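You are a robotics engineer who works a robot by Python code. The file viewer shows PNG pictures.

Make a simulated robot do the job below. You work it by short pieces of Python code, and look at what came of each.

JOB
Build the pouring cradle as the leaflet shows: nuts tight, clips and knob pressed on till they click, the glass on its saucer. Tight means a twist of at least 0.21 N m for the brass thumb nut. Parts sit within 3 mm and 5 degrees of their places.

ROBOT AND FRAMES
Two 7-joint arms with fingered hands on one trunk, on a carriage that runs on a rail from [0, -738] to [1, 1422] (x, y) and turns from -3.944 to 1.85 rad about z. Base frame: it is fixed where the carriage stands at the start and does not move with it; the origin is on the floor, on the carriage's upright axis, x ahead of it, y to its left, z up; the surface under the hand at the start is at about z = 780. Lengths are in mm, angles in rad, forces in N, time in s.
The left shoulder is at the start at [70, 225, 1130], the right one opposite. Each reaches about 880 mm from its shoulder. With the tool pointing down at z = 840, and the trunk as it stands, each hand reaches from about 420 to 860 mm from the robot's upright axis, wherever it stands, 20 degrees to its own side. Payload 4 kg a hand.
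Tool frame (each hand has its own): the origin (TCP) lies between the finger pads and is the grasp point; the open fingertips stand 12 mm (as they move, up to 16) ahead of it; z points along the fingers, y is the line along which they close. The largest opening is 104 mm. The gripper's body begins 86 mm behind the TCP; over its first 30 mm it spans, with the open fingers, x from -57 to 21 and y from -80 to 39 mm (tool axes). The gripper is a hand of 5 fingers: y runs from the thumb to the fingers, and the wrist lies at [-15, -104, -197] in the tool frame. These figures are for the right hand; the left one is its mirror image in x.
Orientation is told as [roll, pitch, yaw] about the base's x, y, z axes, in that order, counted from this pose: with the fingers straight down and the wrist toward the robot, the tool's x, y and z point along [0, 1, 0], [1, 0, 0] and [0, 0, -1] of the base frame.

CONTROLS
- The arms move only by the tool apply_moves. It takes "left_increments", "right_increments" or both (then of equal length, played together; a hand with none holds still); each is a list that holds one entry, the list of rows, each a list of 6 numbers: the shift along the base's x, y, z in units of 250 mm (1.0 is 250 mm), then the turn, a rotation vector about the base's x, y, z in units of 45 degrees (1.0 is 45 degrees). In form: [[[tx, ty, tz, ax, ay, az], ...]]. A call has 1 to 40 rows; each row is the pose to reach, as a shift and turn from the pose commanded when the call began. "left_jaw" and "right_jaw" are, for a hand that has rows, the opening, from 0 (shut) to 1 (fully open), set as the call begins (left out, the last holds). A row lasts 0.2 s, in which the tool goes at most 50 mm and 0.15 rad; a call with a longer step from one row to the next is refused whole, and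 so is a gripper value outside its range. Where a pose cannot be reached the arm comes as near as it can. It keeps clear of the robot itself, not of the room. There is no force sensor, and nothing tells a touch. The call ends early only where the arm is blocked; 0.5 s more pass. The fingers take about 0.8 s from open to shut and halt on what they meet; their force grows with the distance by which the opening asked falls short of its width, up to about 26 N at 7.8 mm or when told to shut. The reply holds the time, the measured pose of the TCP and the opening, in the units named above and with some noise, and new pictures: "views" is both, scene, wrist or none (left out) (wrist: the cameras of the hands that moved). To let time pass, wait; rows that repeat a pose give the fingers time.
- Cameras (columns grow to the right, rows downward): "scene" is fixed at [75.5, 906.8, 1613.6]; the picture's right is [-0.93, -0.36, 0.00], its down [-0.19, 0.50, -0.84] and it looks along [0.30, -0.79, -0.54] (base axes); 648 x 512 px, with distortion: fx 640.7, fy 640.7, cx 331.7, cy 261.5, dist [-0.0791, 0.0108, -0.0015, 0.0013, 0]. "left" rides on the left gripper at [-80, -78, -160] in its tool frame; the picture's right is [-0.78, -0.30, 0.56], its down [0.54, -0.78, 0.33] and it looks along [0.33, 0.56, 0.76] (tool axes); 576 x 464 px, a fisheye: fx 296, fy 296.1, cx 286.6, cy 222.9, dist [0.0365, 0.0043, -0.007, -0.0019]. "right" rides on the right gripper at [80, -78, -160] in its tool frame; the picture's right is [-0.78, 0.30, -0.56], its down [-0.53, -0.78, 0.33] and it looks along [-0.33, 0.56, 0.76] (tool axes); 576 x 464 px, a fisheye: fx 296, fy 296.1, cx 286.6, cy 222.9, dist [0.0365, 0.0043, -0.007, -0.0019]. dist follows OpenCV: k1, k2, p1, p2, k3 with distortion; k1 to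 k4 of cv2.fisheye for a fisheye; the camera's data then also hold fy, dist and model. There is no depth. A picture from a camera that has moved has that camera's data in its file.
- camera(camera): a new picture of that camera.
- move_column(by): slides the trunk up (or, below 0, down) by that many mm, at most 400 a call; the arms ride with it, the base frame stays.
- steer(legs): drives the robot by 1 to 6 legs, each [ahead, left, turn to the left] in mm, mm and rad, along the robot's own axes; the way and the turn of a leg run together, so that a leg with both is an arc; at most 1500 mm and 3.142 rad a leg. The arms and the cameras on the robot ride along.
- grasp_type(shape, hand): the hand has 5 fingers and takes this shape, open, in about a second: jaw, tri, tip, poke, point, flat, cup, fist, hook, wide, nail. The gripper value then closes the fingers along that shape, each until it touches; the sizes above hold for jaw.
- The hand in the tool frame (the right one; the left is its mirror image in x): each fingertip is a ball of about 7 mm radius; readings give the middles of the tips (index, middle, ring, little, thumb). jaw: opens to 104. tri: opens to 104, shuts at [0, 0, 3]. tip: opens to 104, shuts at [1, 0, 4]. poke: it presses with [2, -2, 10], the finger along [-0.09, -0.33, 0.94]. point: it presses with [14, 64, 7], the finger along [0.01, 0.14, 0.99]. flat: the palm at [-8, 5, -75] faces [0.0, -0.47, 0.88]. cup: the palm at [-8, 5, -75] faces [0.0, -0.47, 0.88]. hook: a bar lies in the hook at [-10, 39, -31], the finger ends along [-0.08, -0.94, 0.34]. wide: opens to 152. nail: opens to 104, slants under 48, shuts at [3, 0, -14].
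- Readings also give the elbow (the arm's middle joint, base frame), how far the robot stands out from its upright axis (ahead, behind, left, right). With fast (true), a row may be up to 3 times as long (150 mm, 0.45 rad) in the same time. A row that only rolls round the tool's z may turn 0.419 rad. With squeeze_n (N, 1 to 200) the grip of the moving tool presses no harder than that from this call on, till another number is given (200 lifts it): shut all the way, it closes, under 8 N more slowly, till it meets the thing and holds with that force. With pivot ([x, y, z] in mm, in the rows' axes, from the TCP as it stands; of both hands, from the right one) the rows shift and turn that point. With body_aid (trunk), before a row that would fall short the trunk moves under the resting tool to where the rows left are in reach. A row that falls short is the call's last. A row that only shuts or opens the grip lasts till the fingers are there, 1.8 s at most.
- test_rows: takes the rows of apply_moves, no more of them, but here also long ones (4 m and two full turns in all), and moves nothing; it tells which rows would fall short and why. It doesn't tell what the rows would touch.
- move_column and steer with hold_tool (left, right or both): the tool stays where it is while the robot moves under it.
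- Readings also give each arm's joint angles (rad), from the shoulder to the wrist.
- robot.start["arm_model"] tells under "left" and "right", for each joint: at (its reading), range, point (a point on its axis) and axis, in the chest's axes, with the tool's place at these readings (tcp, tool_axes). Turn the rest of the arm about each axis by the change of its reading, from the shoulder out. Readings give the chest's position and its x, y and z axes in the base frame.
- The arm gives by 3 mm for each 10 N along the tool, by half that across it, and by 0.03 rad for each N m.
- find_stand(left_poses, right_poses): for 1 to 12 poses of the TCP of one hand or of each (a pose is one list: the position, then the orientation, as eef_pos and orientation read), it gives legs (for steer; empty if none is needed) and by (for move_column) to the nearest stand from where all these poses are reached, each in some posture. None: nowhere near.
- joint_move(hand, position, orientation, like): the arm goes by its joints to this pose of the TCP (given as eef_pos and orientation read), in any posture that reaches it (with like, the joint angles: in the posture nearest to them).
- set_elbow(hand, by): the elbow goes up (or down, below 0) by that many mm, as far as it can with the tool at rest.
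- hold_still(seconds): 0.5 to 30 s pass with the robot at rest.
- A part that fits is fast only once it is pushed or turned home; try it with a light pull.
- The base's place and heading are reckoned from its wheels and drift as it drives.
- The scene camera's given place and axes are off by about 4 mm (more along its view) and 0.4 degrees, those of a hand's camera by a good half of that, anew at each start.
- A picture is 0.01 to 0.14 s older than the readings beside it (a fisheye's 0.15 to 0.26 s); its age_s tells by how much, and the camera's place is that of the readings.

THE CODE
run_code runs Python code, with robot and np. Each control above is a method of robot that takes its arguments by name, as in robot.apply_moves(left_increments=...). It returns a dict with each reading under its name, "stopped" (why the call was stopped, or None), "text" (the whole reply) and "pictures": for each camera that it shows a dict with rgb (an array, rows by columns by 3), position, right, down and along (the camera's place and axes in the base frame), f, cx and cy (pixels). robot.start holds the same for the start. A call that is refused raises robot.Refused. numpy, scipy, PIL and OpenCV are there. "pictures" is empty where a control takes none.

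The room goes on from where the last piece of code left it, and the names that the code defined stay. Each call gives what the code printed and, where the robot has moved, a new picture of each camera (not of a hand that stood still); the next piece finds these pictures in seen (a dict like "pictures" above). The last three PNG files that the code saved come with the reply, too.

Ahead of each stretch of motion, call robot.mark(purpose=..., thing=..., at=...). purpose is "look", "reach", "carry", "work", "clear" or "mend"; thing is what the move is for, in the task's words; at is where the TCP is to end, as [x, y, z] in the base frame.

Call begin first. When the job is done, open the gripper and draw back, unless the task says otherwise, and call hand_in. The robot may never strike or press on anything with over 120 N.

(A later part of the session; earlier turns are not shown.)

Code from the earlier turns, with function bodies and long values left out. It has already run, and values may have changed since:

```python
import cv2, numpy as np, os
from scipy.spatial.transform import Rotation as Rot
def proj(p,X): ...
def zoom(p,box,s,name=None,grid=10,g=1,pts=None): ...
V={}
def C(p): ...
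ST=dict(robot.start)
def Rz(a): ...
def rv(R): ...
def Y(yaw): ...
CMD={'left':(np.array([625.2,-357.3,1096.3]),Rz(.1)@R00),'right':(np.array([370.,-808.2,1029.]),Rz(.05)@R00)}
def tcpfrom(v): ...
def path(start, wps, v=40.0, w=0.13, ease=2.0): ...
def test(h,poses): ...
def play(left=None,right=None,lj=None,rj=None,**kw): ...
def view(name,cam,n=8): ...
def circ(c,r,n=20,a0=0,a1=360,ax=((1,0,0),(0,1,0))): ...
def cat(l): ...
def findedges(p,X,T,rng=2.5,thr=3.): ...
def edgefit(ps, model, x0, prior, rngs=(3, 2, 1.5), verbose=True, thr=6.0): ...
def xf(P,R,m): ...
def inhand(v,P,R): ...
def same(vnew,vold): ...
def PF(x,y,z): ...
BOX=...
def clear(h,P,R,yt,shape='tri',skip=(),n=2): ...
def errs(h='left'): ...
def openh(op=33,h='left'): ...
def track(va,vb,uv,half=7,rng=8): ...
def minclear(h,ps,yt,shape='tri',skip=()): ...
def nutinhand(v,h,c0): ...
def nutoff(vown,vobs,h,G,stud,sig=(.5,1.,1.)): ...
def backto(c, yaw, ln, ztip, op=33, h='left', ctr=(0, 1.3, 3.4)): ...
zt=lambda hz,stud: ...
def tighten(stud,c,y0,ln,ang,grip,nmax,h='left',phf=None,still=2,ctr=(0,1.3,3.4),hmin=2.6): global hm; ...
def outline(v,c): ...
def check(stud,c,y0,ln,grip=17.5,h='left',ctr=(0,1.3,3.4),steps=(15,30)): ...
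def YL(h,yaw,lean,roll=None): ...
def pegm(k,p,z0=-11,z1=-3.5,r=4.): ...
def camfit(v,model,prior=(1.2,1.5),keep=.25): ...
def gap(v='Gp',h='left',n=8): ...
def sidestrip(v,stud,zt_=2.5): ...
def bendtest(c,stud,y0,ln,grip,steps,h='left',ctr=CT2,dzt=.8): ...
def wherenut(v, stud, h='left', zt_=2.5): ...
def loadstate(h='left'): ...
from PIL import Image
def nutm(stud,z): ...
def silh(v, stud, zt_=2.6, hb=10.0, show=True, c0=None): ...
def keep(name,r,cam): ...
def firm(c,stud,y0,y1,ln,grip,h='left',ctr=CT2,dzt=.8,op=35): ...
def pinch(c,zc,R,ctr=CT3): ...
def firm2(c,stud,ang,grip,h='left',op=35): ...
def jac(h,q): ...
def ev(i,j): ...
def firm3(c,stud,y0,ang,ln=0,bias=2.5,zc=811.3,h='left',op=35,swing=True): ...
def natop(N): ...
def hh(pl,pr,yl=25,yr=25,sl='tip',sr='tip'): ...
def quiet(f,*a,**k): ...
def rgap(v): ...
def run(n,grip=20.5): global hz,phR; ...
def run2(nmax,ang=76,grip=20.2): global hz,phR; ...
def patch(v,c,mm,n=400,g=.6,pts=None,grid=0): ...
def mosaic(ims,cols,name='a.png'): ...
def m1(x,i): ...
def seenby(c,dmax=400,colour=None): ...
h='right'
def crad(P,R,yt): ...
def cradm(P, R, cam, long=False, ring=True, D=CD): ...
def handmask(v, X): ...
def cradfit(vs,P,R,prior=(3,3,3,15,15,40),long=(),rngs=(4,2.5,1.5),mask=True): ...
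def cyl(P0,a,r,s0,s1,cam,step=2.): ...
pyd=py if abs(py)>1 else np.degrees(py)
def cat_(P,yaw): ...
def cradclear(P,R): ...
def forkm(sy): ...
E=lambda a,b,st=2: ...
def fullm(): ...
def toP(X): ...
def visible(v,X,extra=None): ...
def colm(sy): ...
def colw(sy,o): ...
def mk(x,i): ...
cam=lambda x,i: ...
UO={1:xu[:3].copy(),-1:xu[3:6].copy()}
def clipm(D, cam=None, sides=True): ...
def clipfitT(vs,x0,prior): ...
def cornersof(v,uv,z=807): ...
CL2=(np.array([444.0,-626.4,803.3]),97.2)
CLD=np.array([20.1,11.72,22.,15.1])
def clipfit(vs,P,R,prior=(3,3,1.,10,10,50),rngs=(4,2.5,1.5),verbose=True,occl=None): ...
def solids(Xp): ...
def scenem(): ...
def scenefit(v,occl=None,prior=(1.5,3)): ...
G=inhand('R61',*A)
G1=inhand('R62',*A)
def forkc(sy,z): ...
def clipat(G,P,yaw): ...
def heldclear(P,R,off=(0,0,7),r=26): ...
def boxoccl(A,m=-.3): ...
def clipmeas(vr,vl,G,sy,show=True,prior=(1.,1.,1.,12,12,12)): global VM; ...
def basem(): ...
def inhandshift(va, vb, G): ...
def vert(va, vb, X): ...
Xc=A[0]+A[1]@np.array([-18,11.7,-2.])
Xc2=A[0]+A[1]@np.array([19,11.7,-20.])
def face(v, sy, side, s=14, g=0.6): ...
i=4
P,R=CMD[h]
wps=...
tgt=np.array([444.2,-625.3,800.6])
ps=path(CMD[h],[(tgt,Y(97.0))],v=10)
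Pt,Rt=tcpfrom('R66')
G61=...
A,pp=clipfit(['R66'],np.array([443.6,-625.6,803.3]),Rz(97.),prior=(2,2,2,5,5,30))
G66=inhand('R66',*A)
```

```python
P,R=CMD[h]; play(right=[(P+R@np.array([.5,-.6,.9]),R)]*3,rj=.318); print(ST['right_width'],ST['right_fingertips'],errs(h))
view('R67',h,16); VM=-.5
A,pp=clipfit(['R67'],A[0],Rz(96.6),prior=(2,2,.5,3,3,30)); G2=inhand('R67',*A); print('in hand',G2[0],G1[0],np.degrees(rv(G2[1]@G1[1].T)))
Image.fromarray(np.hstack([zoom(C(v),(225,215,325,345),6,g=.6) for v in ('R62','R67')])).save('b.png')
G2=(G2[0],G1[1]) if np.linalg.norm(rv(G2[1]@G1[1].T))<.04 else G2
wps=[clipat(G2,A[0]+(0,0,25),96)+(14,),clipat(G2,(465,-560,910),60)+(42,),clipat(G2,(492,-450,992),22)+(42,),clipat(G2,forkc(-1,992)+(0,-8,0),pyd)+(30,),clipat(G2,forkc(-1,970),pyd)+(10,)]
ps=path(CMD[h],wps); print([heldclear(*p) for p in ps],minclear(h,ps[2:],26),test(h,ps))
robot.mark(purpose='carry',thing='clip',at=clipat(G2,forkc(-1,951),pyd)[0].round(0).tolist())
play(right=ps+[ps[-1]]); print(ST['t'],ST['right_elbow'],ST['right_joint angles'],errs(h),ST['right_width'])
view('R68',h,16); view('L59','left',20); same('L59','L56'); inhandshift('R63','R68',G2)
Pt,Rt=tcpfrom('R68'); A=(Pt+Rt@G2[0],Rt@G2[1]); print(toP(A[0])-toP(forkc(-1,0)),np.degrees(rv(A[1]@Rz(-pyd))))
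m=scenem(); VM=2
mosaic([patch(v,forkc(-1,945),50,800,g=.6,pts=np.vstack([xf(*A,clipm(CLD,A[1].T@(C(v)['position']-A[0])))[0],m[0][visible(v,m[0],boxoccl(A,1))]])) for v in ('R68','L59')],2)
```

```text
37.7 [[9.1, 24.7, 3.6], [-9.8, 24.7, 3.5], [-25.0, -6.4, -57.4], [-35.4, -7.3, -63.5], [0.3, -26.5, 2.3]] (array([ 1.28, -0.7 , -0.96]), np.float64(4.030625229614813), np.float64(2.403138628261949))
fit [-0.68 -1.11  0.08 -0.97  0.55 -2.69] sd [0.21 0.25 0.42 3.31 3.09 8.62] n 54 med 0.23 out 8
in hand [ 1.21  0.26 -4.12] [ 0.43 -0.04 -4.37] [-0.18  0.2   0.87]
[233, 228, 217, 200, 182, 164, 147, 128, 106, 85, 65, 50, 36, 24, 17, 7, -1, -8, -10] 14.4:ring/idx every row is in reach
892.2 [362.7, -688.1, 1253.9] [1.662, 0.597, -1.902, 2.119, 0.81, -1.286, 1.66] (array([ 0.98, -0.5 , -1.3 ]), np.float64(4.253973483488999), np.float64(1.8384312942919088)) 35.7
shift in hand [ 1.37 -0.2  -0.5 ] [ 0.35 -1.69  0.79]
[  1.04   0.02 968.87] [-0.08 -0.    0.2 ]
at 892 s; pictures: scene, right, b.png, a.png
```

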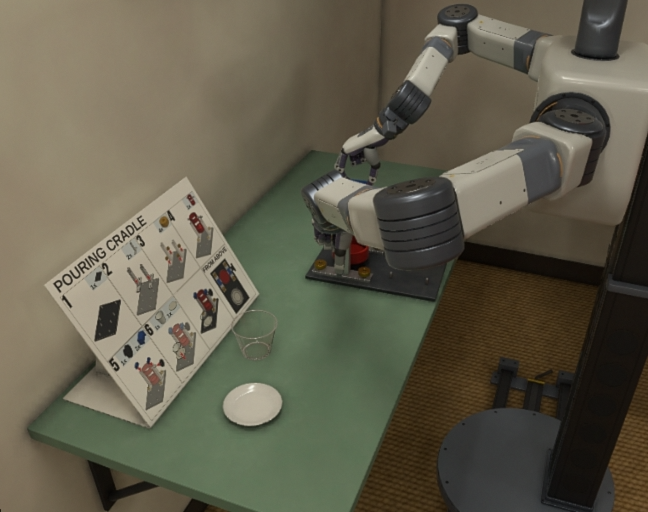

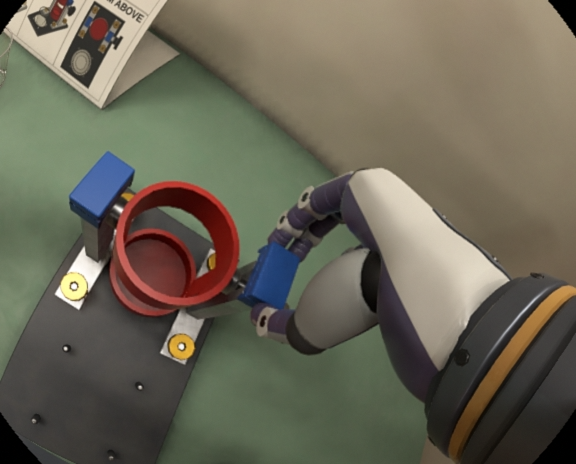

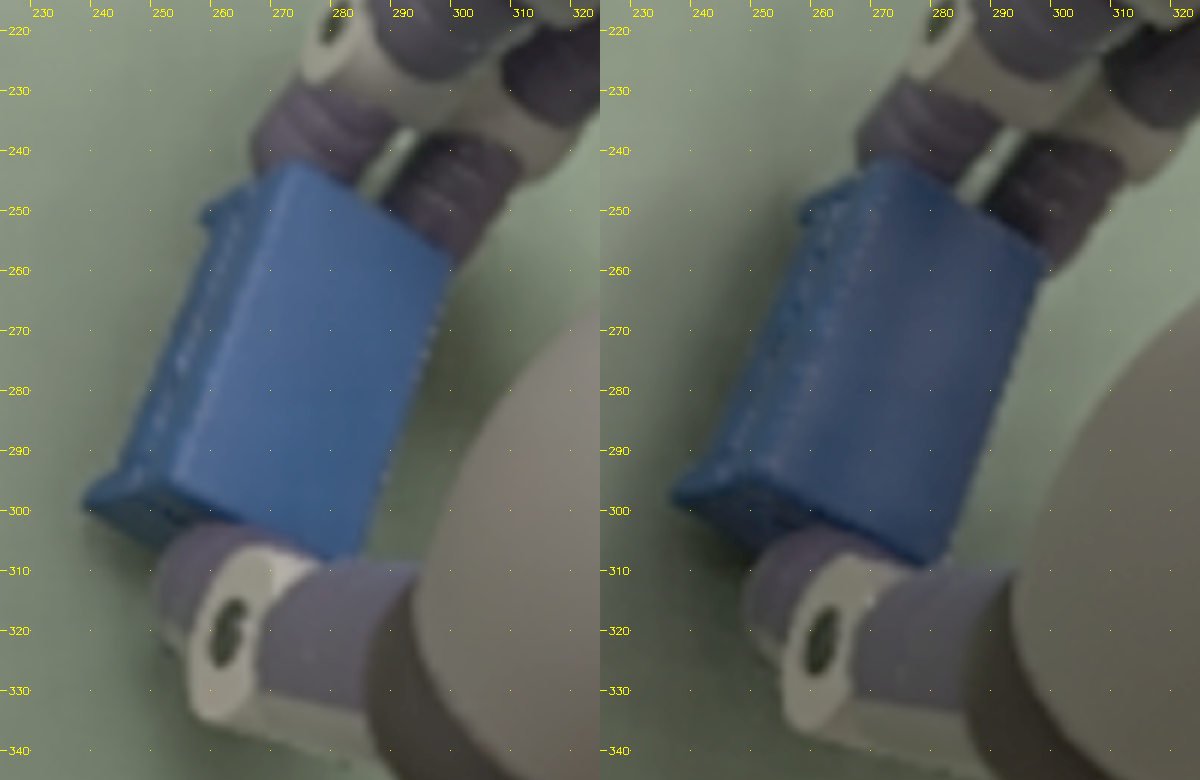

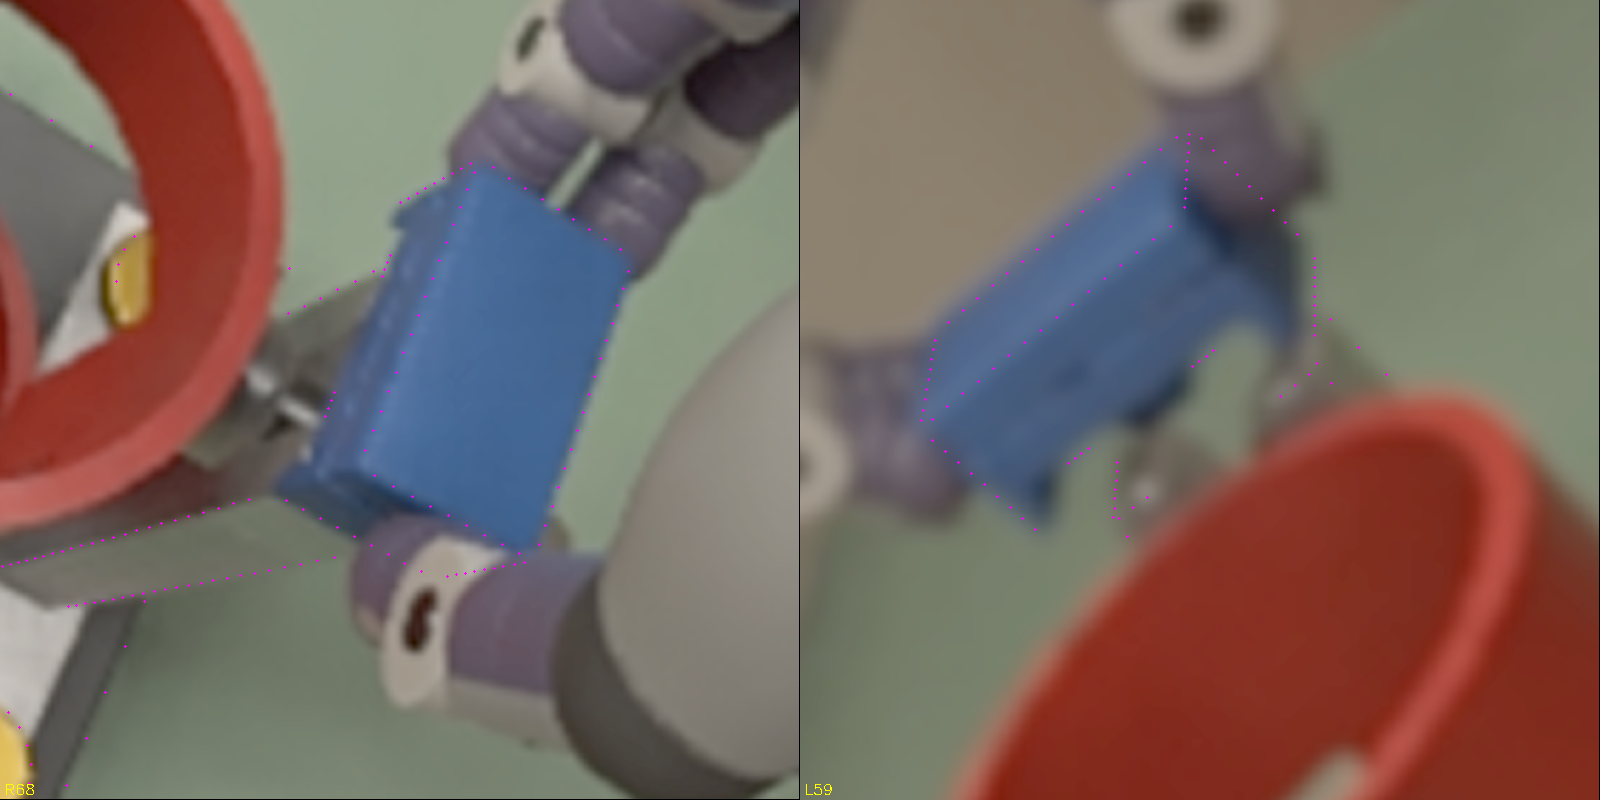

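```python
BM=basem()
CLL=(forkc(1,951.6),Rz(pyd))
_sol=solids
def solids(Xp):
    o=UO[1]; return _sol(Xp)|((np.abs(Xp[...,0]-o[0])<20.3)&(np.abs(Xp[...,1]-62-o[1])<12)&(Xp[...,2]>929)&(Xp[...,2]<952))
V['R68']['dv']=np.zeros(6); V['L59']['dv']=V['L56']['dv'].copy()
A=clipmeas('R68','L59',G2,-1)
print('--- first clip, for comparison'); solids_=solids; solids=_sol; d56=V['L56']['dv'].copy(); V['R63']['dv']=np.zeros(6); _=clipmeas('R63','L56',G1,1,show=False); V['L56']['dv']=d56; solids=solids_
```

```text
R68 dv [-1.11  0.29  0.93  0.55  2.32 -1.08] n 169 med 0.16
L59 dv [-0.94 -1.04  0.17 -1.74  1.7   1.38] n 176 med 0.25
by the hand [  1.25   0.09 967.72] [-0.2  -0.08  0.22]
fit [ -1.17   1.22   2.44 -40.32   3.33 -12.76] sd [0.15 0.1  0.13 7.02 6.36 7.43] n 114 med 0.18 out 2
by both [  0.15   1.37 970.15] [-2.51  0.11 -0.51]
--- first clip, for comparison
R63 dv [-2.04 -0.18  2.69 -1.25  2.24  0.58] n 179 med 0.24
L56 dv [-1.1  -0.37  1.12 -0.19  2.57  0.25] n 197 med 0.22
by the hand [  1.     0.15 967.09] [-0.11 -0.03 -0.09]
fit [-0.49  0.53  1.41 -5.01  1.68 -3.42] sd [0.14 0.1  0.15 6.01 6.9  5.88] n 103 med 0.18 out 1
by both [  0.54   0.71 968.5 ] [-0.4   0.07 -0.29]
at 892 s; pictures: a.png
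```

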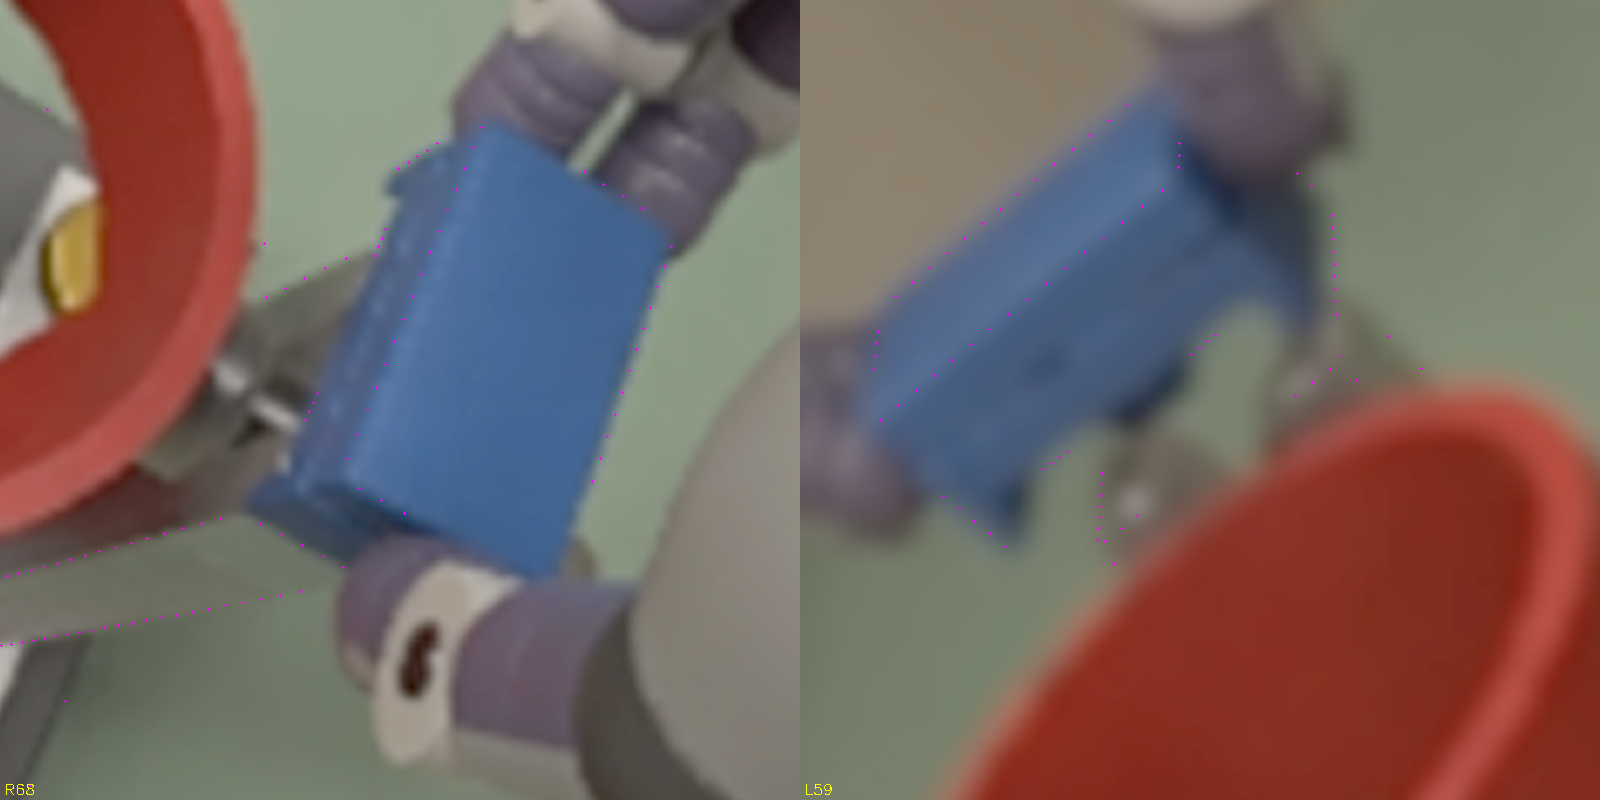

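```python
P,R=CMD[h]; d=Rz(pyd)@np.array([-.4,-.55,0]); Q=Rot.from_rotvec(Rz(pyd)[:,0]*np.radians(1.1)).as_matrix(); piv=A[0]-(0,0,15); P2=piv+Q@(P-piv)+d; R2_=Q@R
ps=path(CMD[h],[(P2+(0,0,-4),R2_,4.),(P2+(0,0,-14.5),R2_,3.)],ease=1.5); play(right=ps+[ps[-1]]); print(errs(h),ST['right_fingertips'])
view('R69',h,16); view('L60','left',20); same('L60','L59'); VM=0; inhandshift('R68','R69',G2)
Xa=A[0]+A[1]@np.array([-10,11.7,0.]); Xb=A[0]+A[1]@np.array([18,0,0.])
B,pp=clipfit(['L60'],A[0]+d+(0,0,-14.5),Q@A[1],prior=(.5,.5,3,8,8,8),rngs=(3,2,1.2)); print(toP(B[0])-toP(forkc(-1,0)))
mosaic([patch(v,forkc(-1,945),42,700,g=.6) for v in ('R69','L60')],2)
```

```text
(array([1.12, 0.82, 0.66]), np.float64(1.3486773957964846), np.float64(-3.334021468522609)) [[9.5, 25.3, 4.5], [-9.6, 23.7, 3.8], [-25.2, -5.0, -64.3], [-37.1, -7.0, -69.8], [0.0, -27.6, 3.1]]
shift in hand [ 0.35  0.01 -0.18] [ 0.16 -3.99  0.34]
fit [   1.37   -0.04    1.19 -101.62   -6.83    0.17] sd [0.3  0.49 0.22 9.14 8.2  7.47] n 55 med 0.09 out 0
[  1.12   0.71 956.84]
at 894 s; pictures: scene, right, a.png
```

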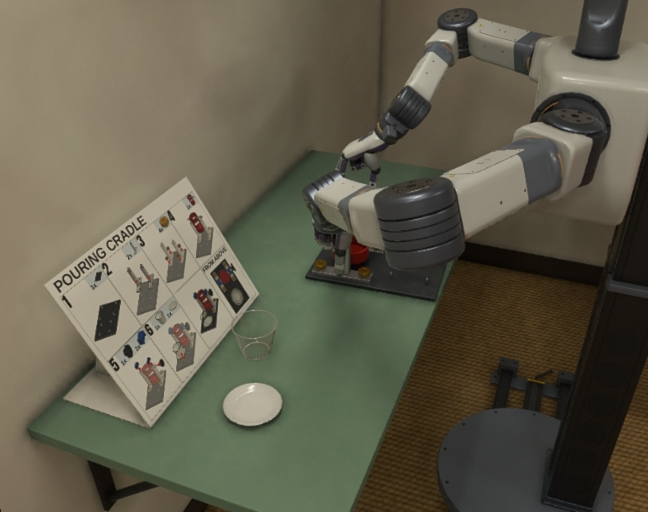

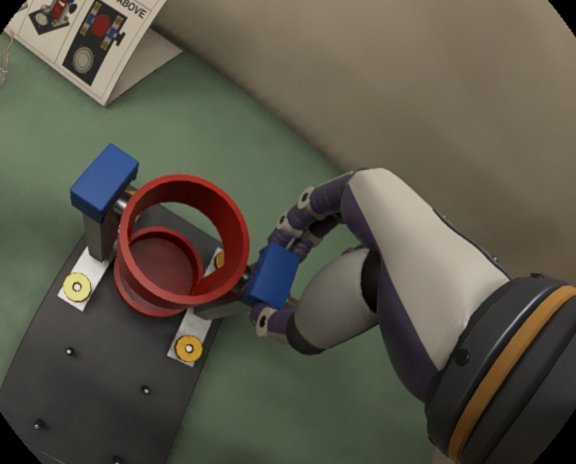

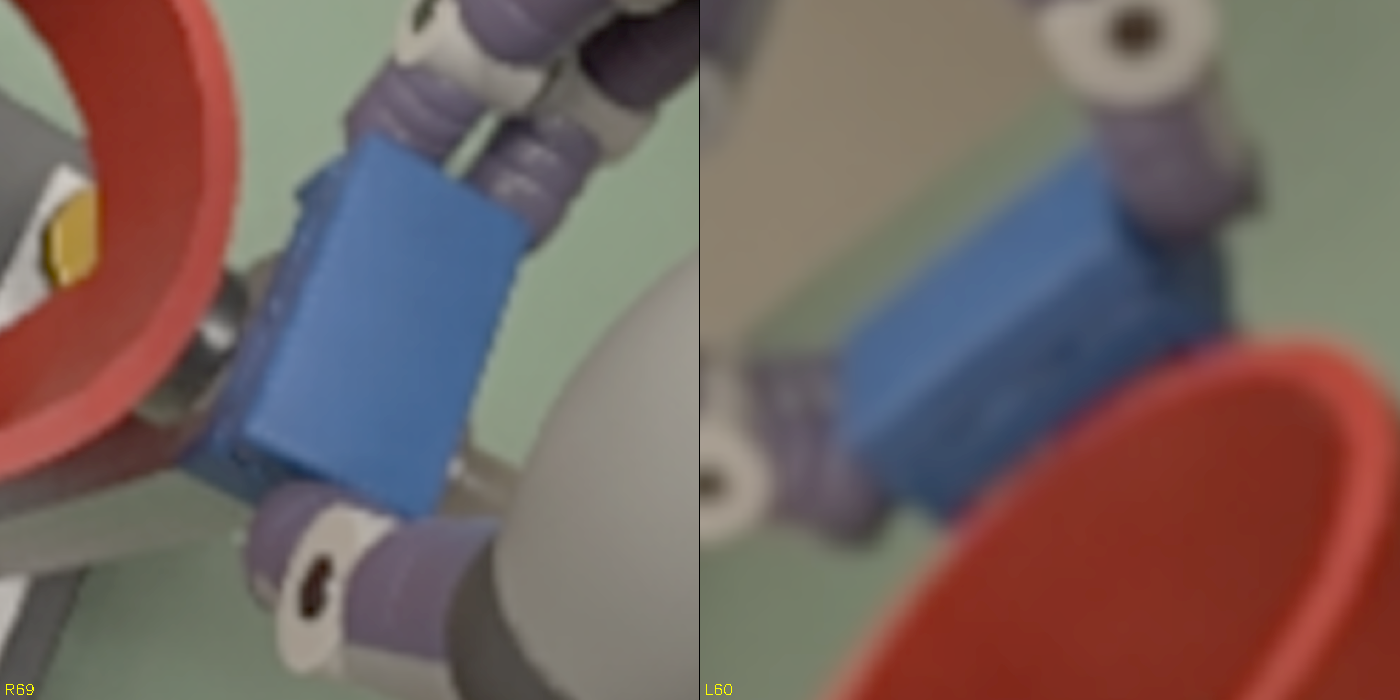

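```python
P,R=CMD[h]; d=Rz(pyd)@np.array([-.3,-1.3,0])
play(right=[(P+d*.5+(0,0,1.2),R),(P+d+(0,0,1.2),R),(P+d+(0,0,0),R),(P+d+(0,0,-1.5),R),(P+d+(0,0,-1.5),R)]); print(errs(h),ST['right_fingertips'])
view('R70',h,16); view('L61','left',20); same('L61','L59'); inhandshift('R68','R70',G2)
B,pp=clipfit(['L61'],B[0]+(0,0,-2),Rz(pyd),prior=(.5,.5,3,8,8,8),rngs=(3,2,1.2)); print(toP(B[0])-toP(forkc(-1,0)))
mosaic([patch(v,forkc(-1,945),42,700,g=.6) for v in ('R70','L61')],2)
```

```text
(array([0.33, 0.89, 1.95]), np.float64(1.351622955149015), np.float64(-0.442723396749397)) [[9.5, 25.3, 4.5], [-7.0, 23.6, 2.9], [-25.2, -5.0, -64.3], [-37.1, -7.0, -69.8], [0.0, -26.1, 2.3]]
shift in hand [ 0.49  0.36 -0.23] [-0.06 -3.09 -0.64]
fit [  -0.3    -0.35    2.42 -102.31   -1.19    0.11] sd [0.39 0.86 0.35 8.99 5.75 7.41] n 52 med 0.08 out 0
[  0.8    0.38 957.26]
at 895 s; pictures: scene, a.png
```

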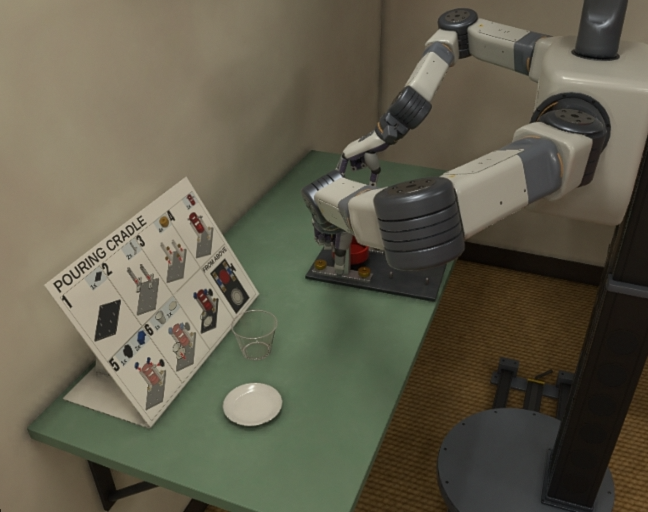

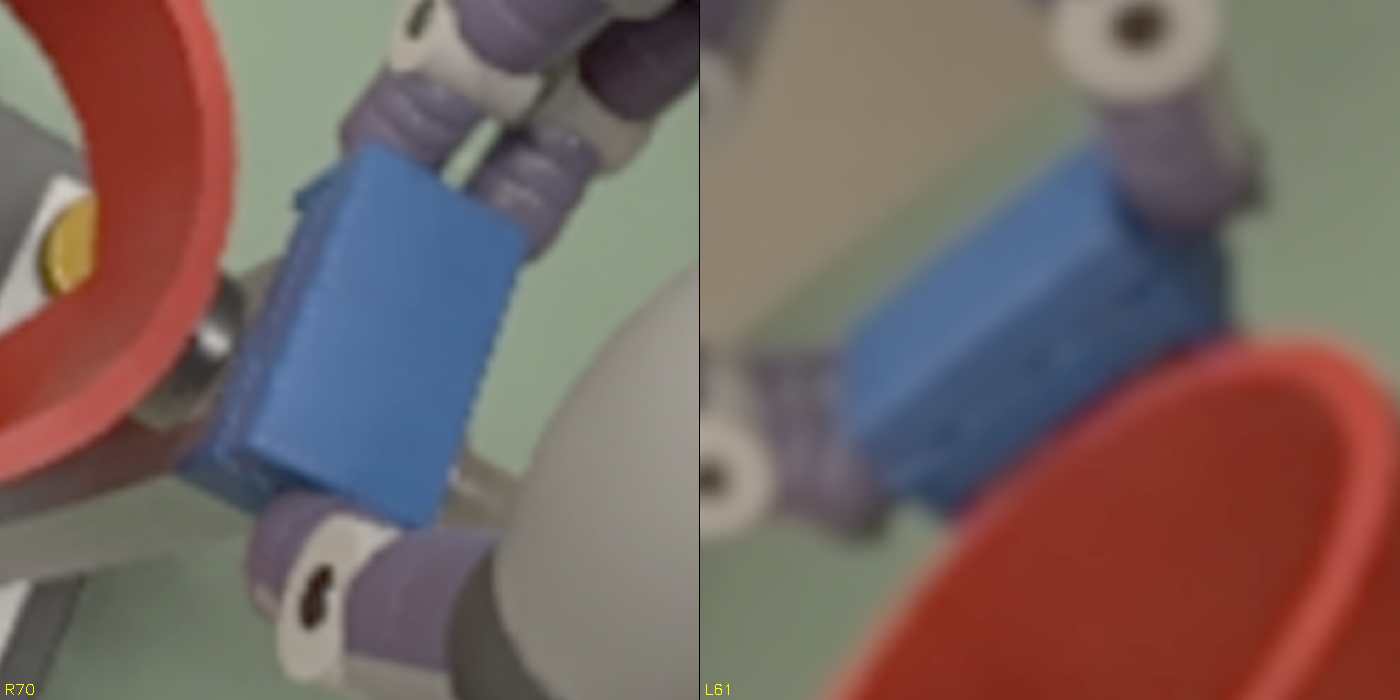

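```python
def local(v,sy,G,z):
    # the clip's skirt-level offset from the column, from the hand's own picture, with the clip's height given
    global VM
    VM=0; Pt,Rt=tcpfrom(v); A_,_=clipfit([v],Pt+Rt@G[0],Rt@G[1],prior=(1,1,1,25,25,25),rngs=(3,2,1.2),verbose=False)
    A_,_=clipfit([v],*A_,prior=(1,1,.5,25,25,25),rngs=(2,1.2),verbose=False)
    p=C(v); d=A_[0]-p['position']; 
    m=colw(sy,UO[sy]); VM=2; k=visible(v,m[0],boxoccl(A_,1.5))&(m[0][:,2]>860); X,T=m[0][k],m[1][k]
    x=edgefit([p],lambda x,i:(X+np.r_[x,0],T),[0,0],(2,2),rngs=(3,2,1.2),verbose=False,thr=4)
    q=toP(A_[0]+A_[1]@np.array([0,0,-15.])-np.r_[x,0])-toP(forkc(sy,0)); u=Rz(-pyd)@d; u/=u[2]
    q2=q+u*(z-15-q[2]); print(v,'n',k.sum(),'skirt level',q.round(2),'at given height',q2[:2].round(2),'x+y %.2f'%(q2[0]+q2[1]),'tilt',np.degrees(rv(A_[1]@Rz(-pyd))).round(1))
solids=_sol
for v,z,dz in (('R63',969,0),('R64',954.8,0),('Rp0',952.9,0),('Rp1',952.3,-1),('Rp4',952,-3.6)): local(v,1,(G1[0]+(0,0,dz),G1[1]),z)
solids=solids_
for v,z in (('R68',970),('R69',957),('R70',957)): local(v,-1,G2,z)
```

```text
R63 n 40 skirt level [  0.79   0.37 952.49] at given height [0.05 1.12] x+y 1.17 tilt [ 0.3 -0.2 -0.2]
R64 n 31 skirt level [  0.84  -0.32 940.76] at given height [ 1.32 -0.8 ] x+y 0.52 tilt [-0.6 -0.3 -0.1]
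Rp0 n 31 skirt level [  0.88  -0.27 938.24] at given height [ 1.05 -0.44] x+y 0.60 tilt [ 0.2  0.1 -0.3]
Rp1 n 32 skirt level [  0.37  -0.39 938.42] at given height [ 0.93 -0.94] x+y -0.01 tilt [0.  0.1 0.1]
Rp4 n 31 skirt level [  0.16  -0.1  936.81] at given height [ 0.06 -0.  ] x+y 0.06 tilt [ 0.1 -0.  -0.1]
R68 n 31 skirt level [  0.34   0.44 953.99] at given height [-0.16  0.93] x+y 0.77 tilt [-1.6 -0.  -0.8]
R69 n 23 skirt level [ -0.25   1.4  943.39] at given height [0.42 0.77] x+y 1.19 tilt [-4.2  0.1 -1.2]
R70 n 25 skirt level [ -0.65   1.06 942.83] at given height [-0.24  0.68] x+y 0.44 tilt [-3.4 -0.2 -0.1]
at 895 s; pictures: none, as the robot has not moved
```

```python
P,R=CMD[h]; d=Rz(pyd)@np.array([.2,-.6,0]); Q=Rot.from_rotvec(Rz(pyd)[:,0]*np.radians(1.8)).as_matrix(); piv=P-(0,0,11); P2=piv+Q@(P-piv)+d; R2_=Q@R
ps=path(CMD[h],[(P+(0,0,5.5),R,3.),(P2+(0,0,5.5),R2_,1.),(P2+(0,0,-.5),R2_,2.)],ease=1); play(right=ps+[ps[-1]]); print(errs(h),ST['right_fingertips'])
view('R71',h,16); view('L62','left',20); same('L62','L59'); inhandshift('R68','R71',G2)
B,pp=clipfit(['L62'],B[0]+(0,0,-2),Rz(pyd),prior=(.5,.5,3,8,8,8),rngs=(3,2,1.2)); print(toP(B[0])-toP(forkc(-1,0))); local('R71',-1,G2,B[0][2])
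mosaic([patch(v,forkc(-1,945),42,700,g=.6) for v in ('R71','L62')],2)
```

```text
(array([ 0.21, -0.39, -1.03]), np.float64(1.4836674171956024), np.float64(-1.5684143711247822)) [[9.5, 25.3, 4.5], [-8.0, 25.9, 3.7], [-25.2, -5.0, -64.3], [-37.1, -7.0, -69.8], [0.0, -26.1, 2.3]]
shift in hand [ 0.06  0.19 -0.03] [-0.24  1.19 -0.76]
fit [-1.53 -0.21  0.29 -6.17  0.53  2.14] sd [0.37 0.63 0.27 8.19 5.98 8.29] n 47 med 0.07 out 0
[ -0.74   0.26 955.55]
R71 n 24 skirt level [ -0.94   0.02 939.13] at given height [-1.62  0.61] x+y -1.01 tilt [ 2.9 -0.1 -0.1]
at 897 s; pictures: scene, right, a.png
```

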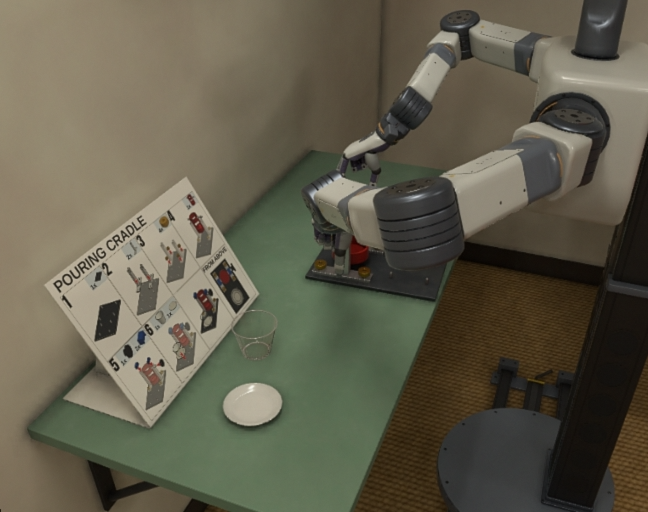

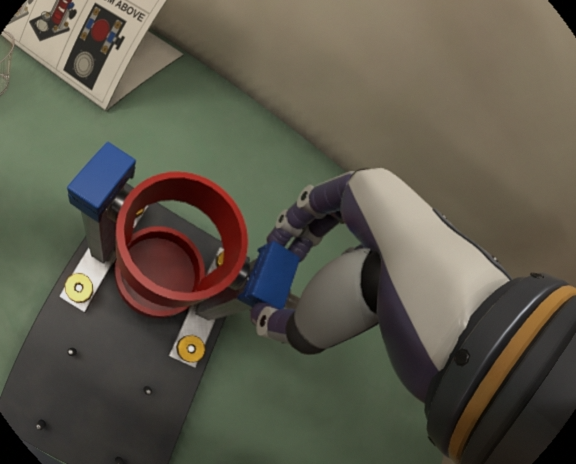

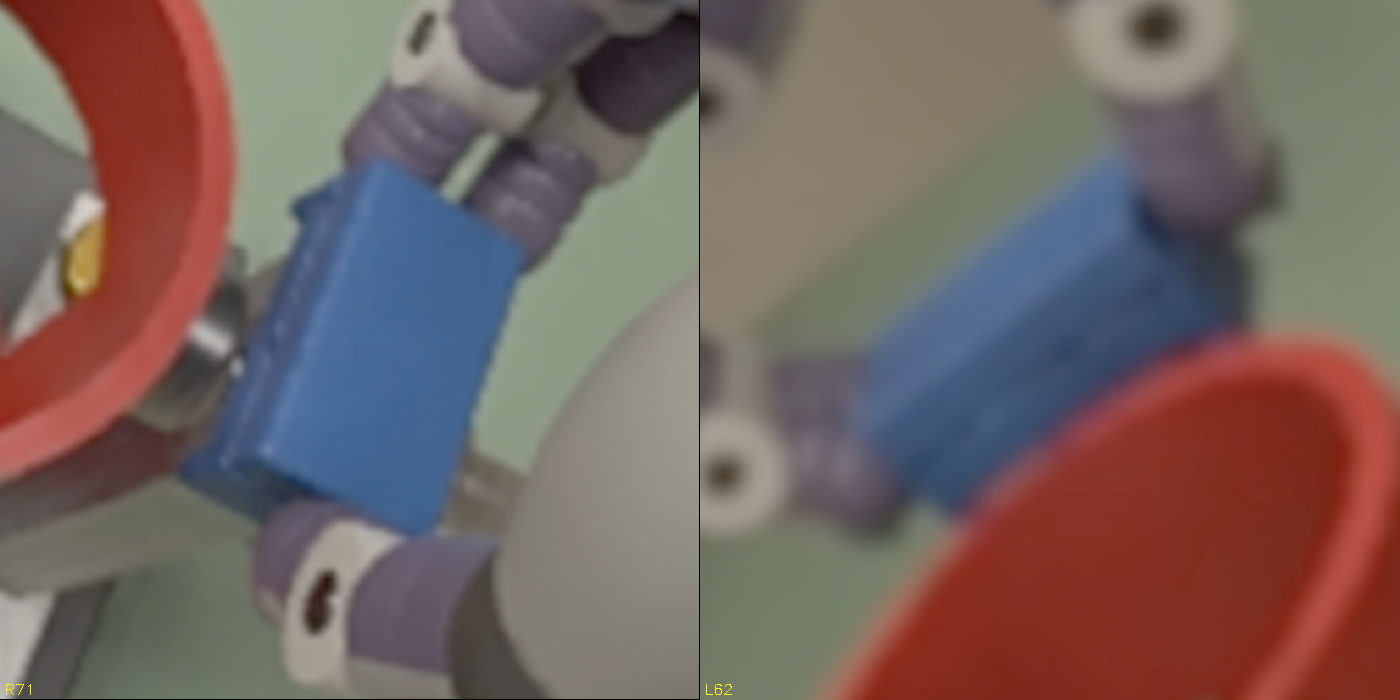

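```python
robot.mark(purpose='work',thing='clip',at=(CMD[h][0]-(0,0,11)).round(0).tolist())
P,R=CMD[h]; d=Rz(pyd)@np.array([.5,.2,0]); Q=Rot.from_rotvec(Rz(pyd)[:,0]*np.radians(-2.2)).as_matrix(); piv=P-(0,0,11); P2=piv+Q@(P-piv)+d; R2_=Q@R
ps=path(CMD[h],[(P2+(0,0,-2),R2_,1.2),(P2+(0,0,-11.5),R2_,2.5)],ease=1); play(right=ps+[ps[-1]]); print(errs(h),ST['right_fingertips'])
view('R72',h,16); view('L63','left',20); same('L63','L59'); Gx=inhandshift('R68','R72',G2)
B,pp=clipfit(['L63'],B[0]+(0,0,-3.5),Rz(pyd),prior=(.5,.5,3,8,8,8),rngs=(3,2,1.2)); print(toP(B[0])-toP(forkc(-1,0))); local('R72',-1,Gx,952)
B1,_=clipfit(['L63'],*CLL,prior=(.5,.5,3,8,8,8),rngs=(3,2,1.2)); print('left clip',toP(B1[0])-toP(forkc(1,0)))
mosaic([patch(v,forkc(-1,945),42,700,g=.6) for v in ('R72','L63')],2)
```

```text
(array([0.46, 0.79, 6.28]), np.float64(2.2816011861577796), np.float64(0.49296284860362105)) [[8.0, 23.8, 4.3], [-9.3, 23.5, 3.8], [-25.2, -5.0, -64.3], [-37.1, -7.0, -69.8], [0.3, -26.8, 2.6]]
shift in hand [ 0.06 -0.31 -3.45] [0.24 0.84 0.6 ]
fit [  2.11   0.07  -0.61 -35.87  -3.76   0.04] sd [0.34 0.51 0.23 9.18 7.19 7.61] n 41 med 0.06 out 0
[  1.37   0.21 951.44]
R72 n 22 skirt level [ -0.74   0.74 938.21] at given height [-0.12  0.16] x+y 0.04 tilt [ 0.3 -0.2 -1.8]
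fit [  0.92  -0.15   0.45 -40.36  -0.04  -3.2 ] sd [0.36 0.49 0.34 8.42 4.61 7.61] n 77 med 0.14 out 0
left clip [  0.91  -0.2  952.05]
at 899 s; pictures: scene, right, a.png
```

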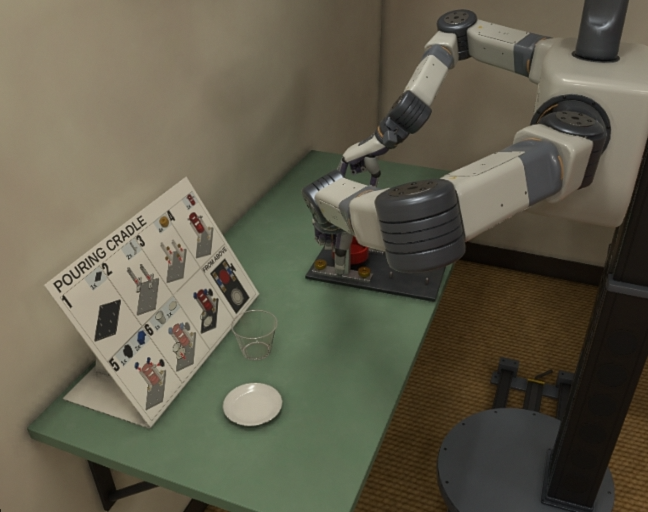

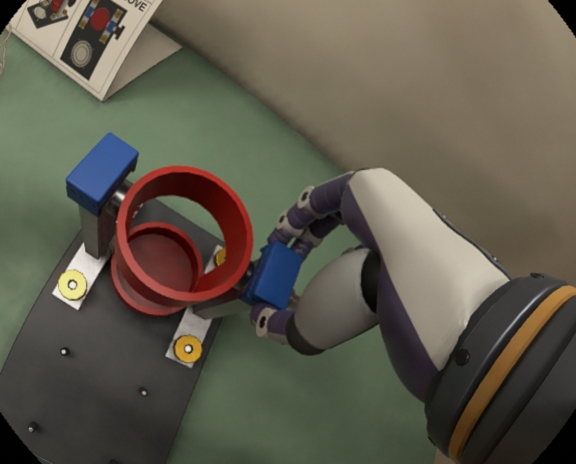

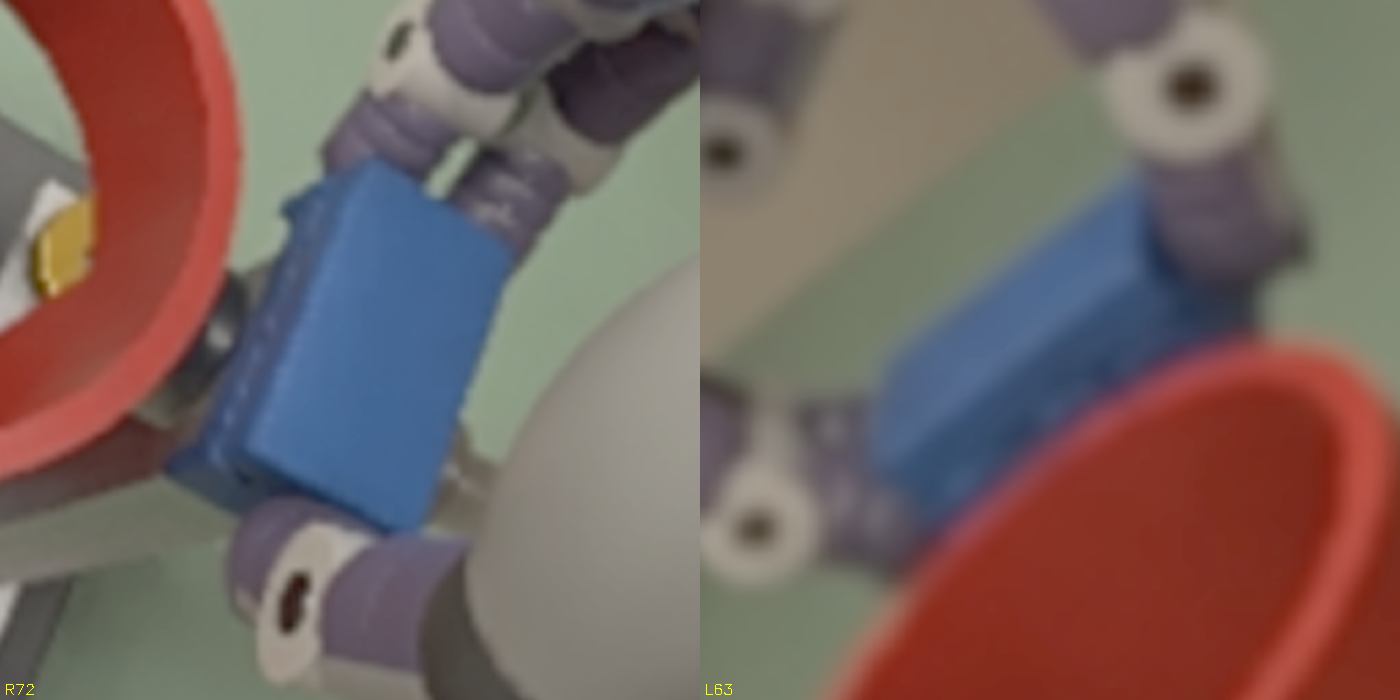

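```python
P,R=CMD[h]; ps=path(CMD[h],[(P+(0,0,9.8),R)],v=3.5,ease=1); play(right=ps+[ps[-1]]); print(errs(h))
view('R73',h,16); view('L64','left',20); same('L64','L59'); inhandshift('R68','R73',G2)
Xc=B[0]+Rz(pyd)@np.array([18,0,-1.]); Xc2=B[0]+Rz(pyd)@np.array([0,-11,0.])
print('down',vert('L63','L64',Xc),vert('L63','L64',Xc2)); B2,pp=clipfit(['L64'],B[0],Rz(pyd),prior=(.5,.5,3,8,8,8),rngs=(3,2,1.2)); print(toP(B2[0])-toP(forkc(-1,0)))
# the knob, from stored pictures
def knobm(x,cam):
    c=np.array([x[0],x[1],x[2]]); return c
mosaic([patch(v,np.array([314,-487,797.]),45,450,g=.5,grid=10) for v in ('R60','R61','R65','R66','L46','G0','R31','Q2')],4)
```

```text
(array([-0.3 ,  0.12, -2.41]), np.float64(1.3025995725106156), np.float64(-0.3267495773104792))
shift in hand [ 0.52 -0.05 -2.44] [-0.02  0.74  0.46]
down (-0.16, -0.89) (-0.23, -0.27)
fit [ -0.99  -0.08   0.2  -38.74   1.2   -0.6 ] sd [0.33 0.52 0.24 9.45 6.23 7.6 ] n 40 med 0.08 out 0
[  0.38   0.18 951.64]
at 900 s; pictures: scene, a.png
```

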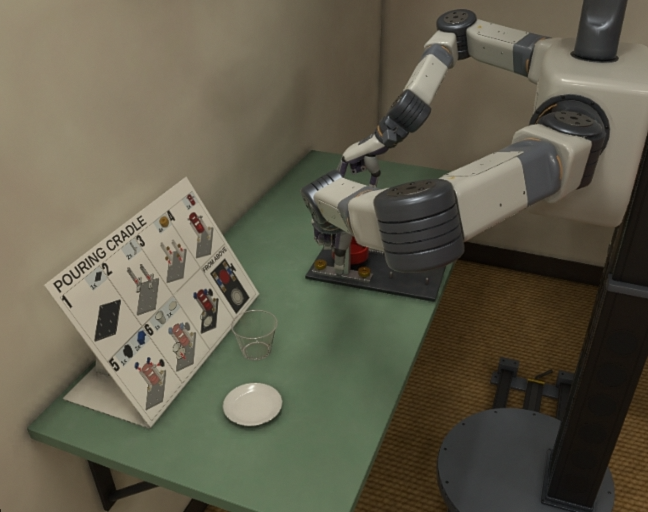

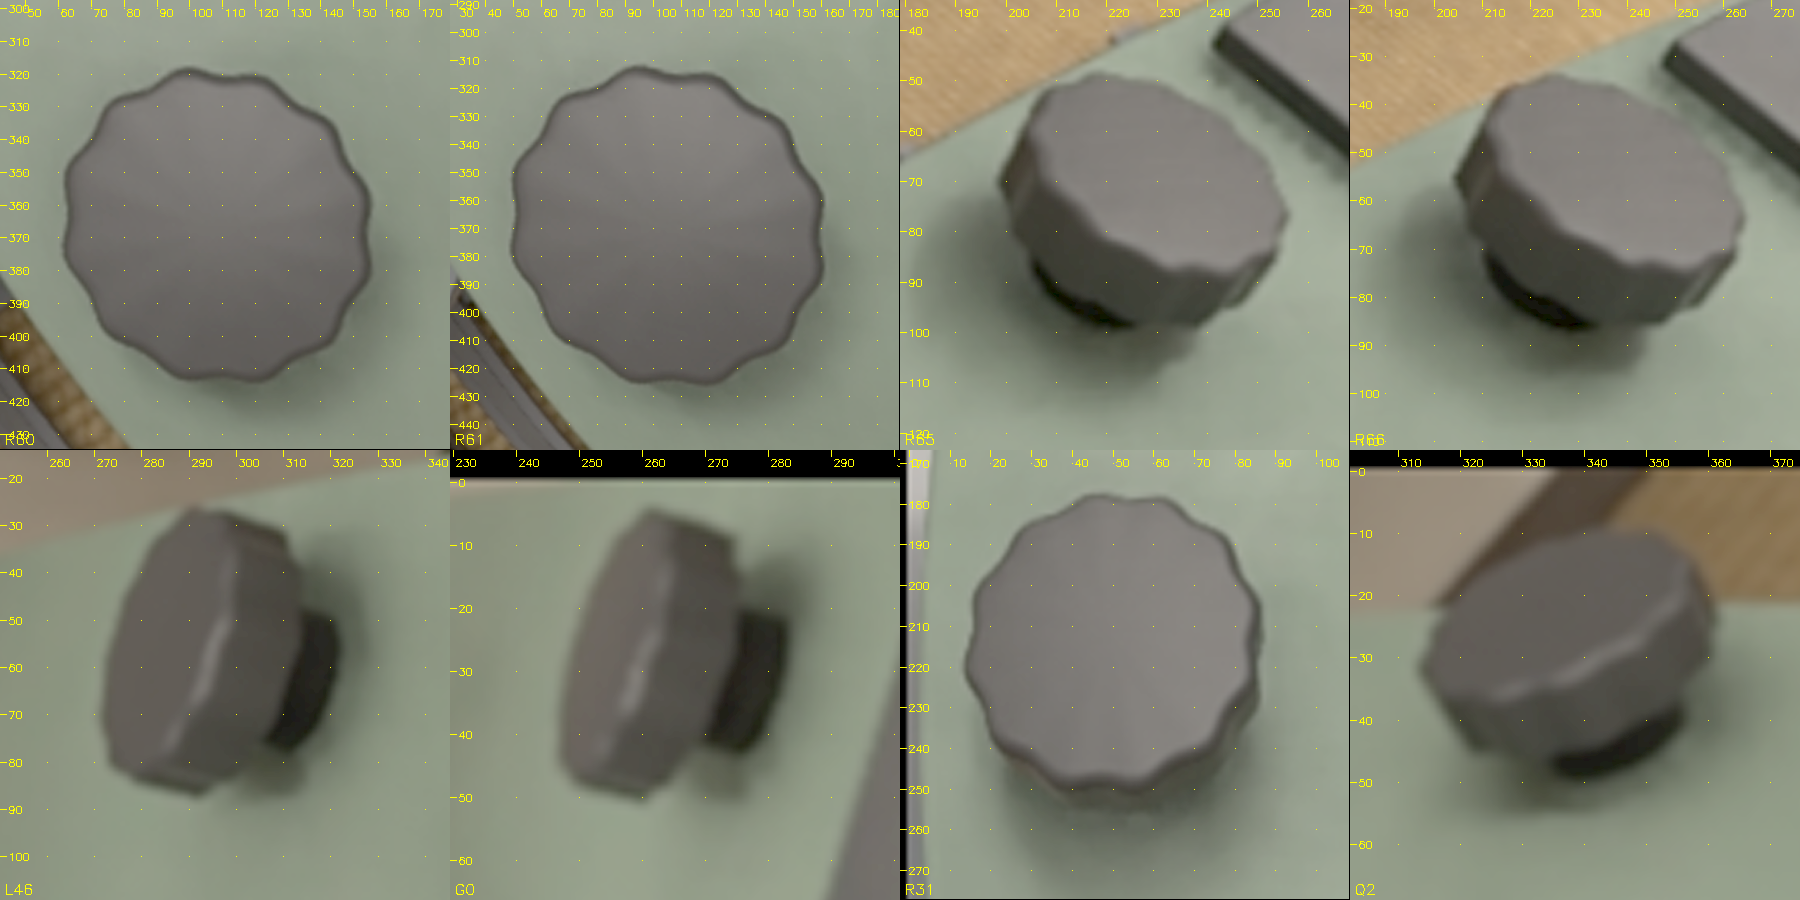

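```python
P,R=CMD[h]; play(right=[(P+(0,0,1.6),R)]*2); print(errs(h))
view('L65','left',20); same('L65','L59'); print('down',vert('L63','L65',Xc),vert('L63','L65',Xc2))
def lobed(c,r,amp,ph,R=np.eye(3),a0=0,a1=360,n=72):
    t=np.radians(np.linspace(a0,a1,n,endpoint=False)); rr=r+amp*np.cos(12*(t-np.radians(ph))); dr=-12*amp*np.sin(12*(t-np.radians(ph)))
    X=np.c_[rr*np.cos(t),rr*np.sin(t),0*t]; T=np.c_[dr*np.cos(t)-rr*np.sin(t),dr*np.sin(t)+rr*np.cos(t),0*t]; T/=np.linalg.norm(T,axis=1)[:,None]
    return X@R.T+c,T@R.T
kv=['R60','R61','R65','R66','L46','G0','R31','Q2']; k0=np.array([314,-487,810.])
az=[np.degrees(np.arctan2(*(C(v)['position']-k0)[1::-1])) for v in kv]; el=[np.degrees(np.arcsin((C(v)['position']-k0)[2]/np.linalg.norm(C(v)['position']-k0))) for v in kv]
def km(x,i):
    o=x[9+3*i:12+3*i]; c=np.array([x[0],x[1],0])+o; l=[lobed(c+(0,0,x[2]),x[3],x[4],x[5]) if el[i]>60 else lobed(c+(0,0,x[2]),x[3],x[4],x[5],a0=az[i]+80,a1=az[i]+280,n=40)]
    if el[i]<60: l+=[lobed(c+(0,0,x[6]),x[3],x[4],x[5],a0=az[i]+35,a1=az[i]+80,n=10),lobed(c+(0,0,x[6]),x[3],x[4],x[5],a0=az[i]-80,a1=az[i]-35,n=10),circ(c+(0,0,x[8]),x[7],12,a0=az[i]-55,a1=az[i]+55)]
    return cat(l)
best=None
for ph in (0,10,20):
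    x=edgefit([C(v) for v in kv],km,[314,-487,810,28.3,.5,ph,795,15,781.2]+[0]*24,[4,4,4,2,.1,30,4,3,.3]+[.7]*24,rngs=(5,3,2,1.5),verbose=False,thr=4)
    e=sum(np.abs(((proj(C(v),km(x,i)[0])-E_[0])*E_[1]).sum(1))[E_[2]].mean() for i,v in enumerate(kv) for E_ in [findedges(C(v),*km(x,i),1.5,4)]); print(ph,x[:9],round(e,2))
    if best is None or e<best[0]: best=(e,x)
xk=best[1]; print(xk[9:].reshape(-1,3).round(1).tolist())
mosaic([patch(v,np.array([314,-487,797.]),45,450,g=.5,pts=km(xk,i)[0]) for i,v in enumerate(kv)],4)
```

```text
(array([ 0.05, -0.21, -2.51]), np.float64(0.2995175390633642), np.float64(-0.2795003752298962))
down (-0.26, -1.16) (-0.72, 1.35)
0 [ 313.54 -485.33  811.73   26.55    0.72    7.61  797.87   14.67  781.99] 1.43
10 [ 313.54 -485.34  811.72   26.55    0.72    7.6   797.87   14.67  782.  ] 1.42
20 [ 313.55 -485.34  811.72   26.55   -0.72   22.6   797.87   14.66  781.98] 1.41
[[-0.1, 0.1, 0.1], [-0.0, 0.0, 0.2], [0.4, 0.2, -0.6], [1.4, 0.3, 0.2], [-2.1, 0.0, 0.3], [-1.8, -0.2, -0.4], [0.2, -0.5, 1.1], [-0.2, -0.0, 0.3]]
at 901 s; pictures: scene, a.png
```

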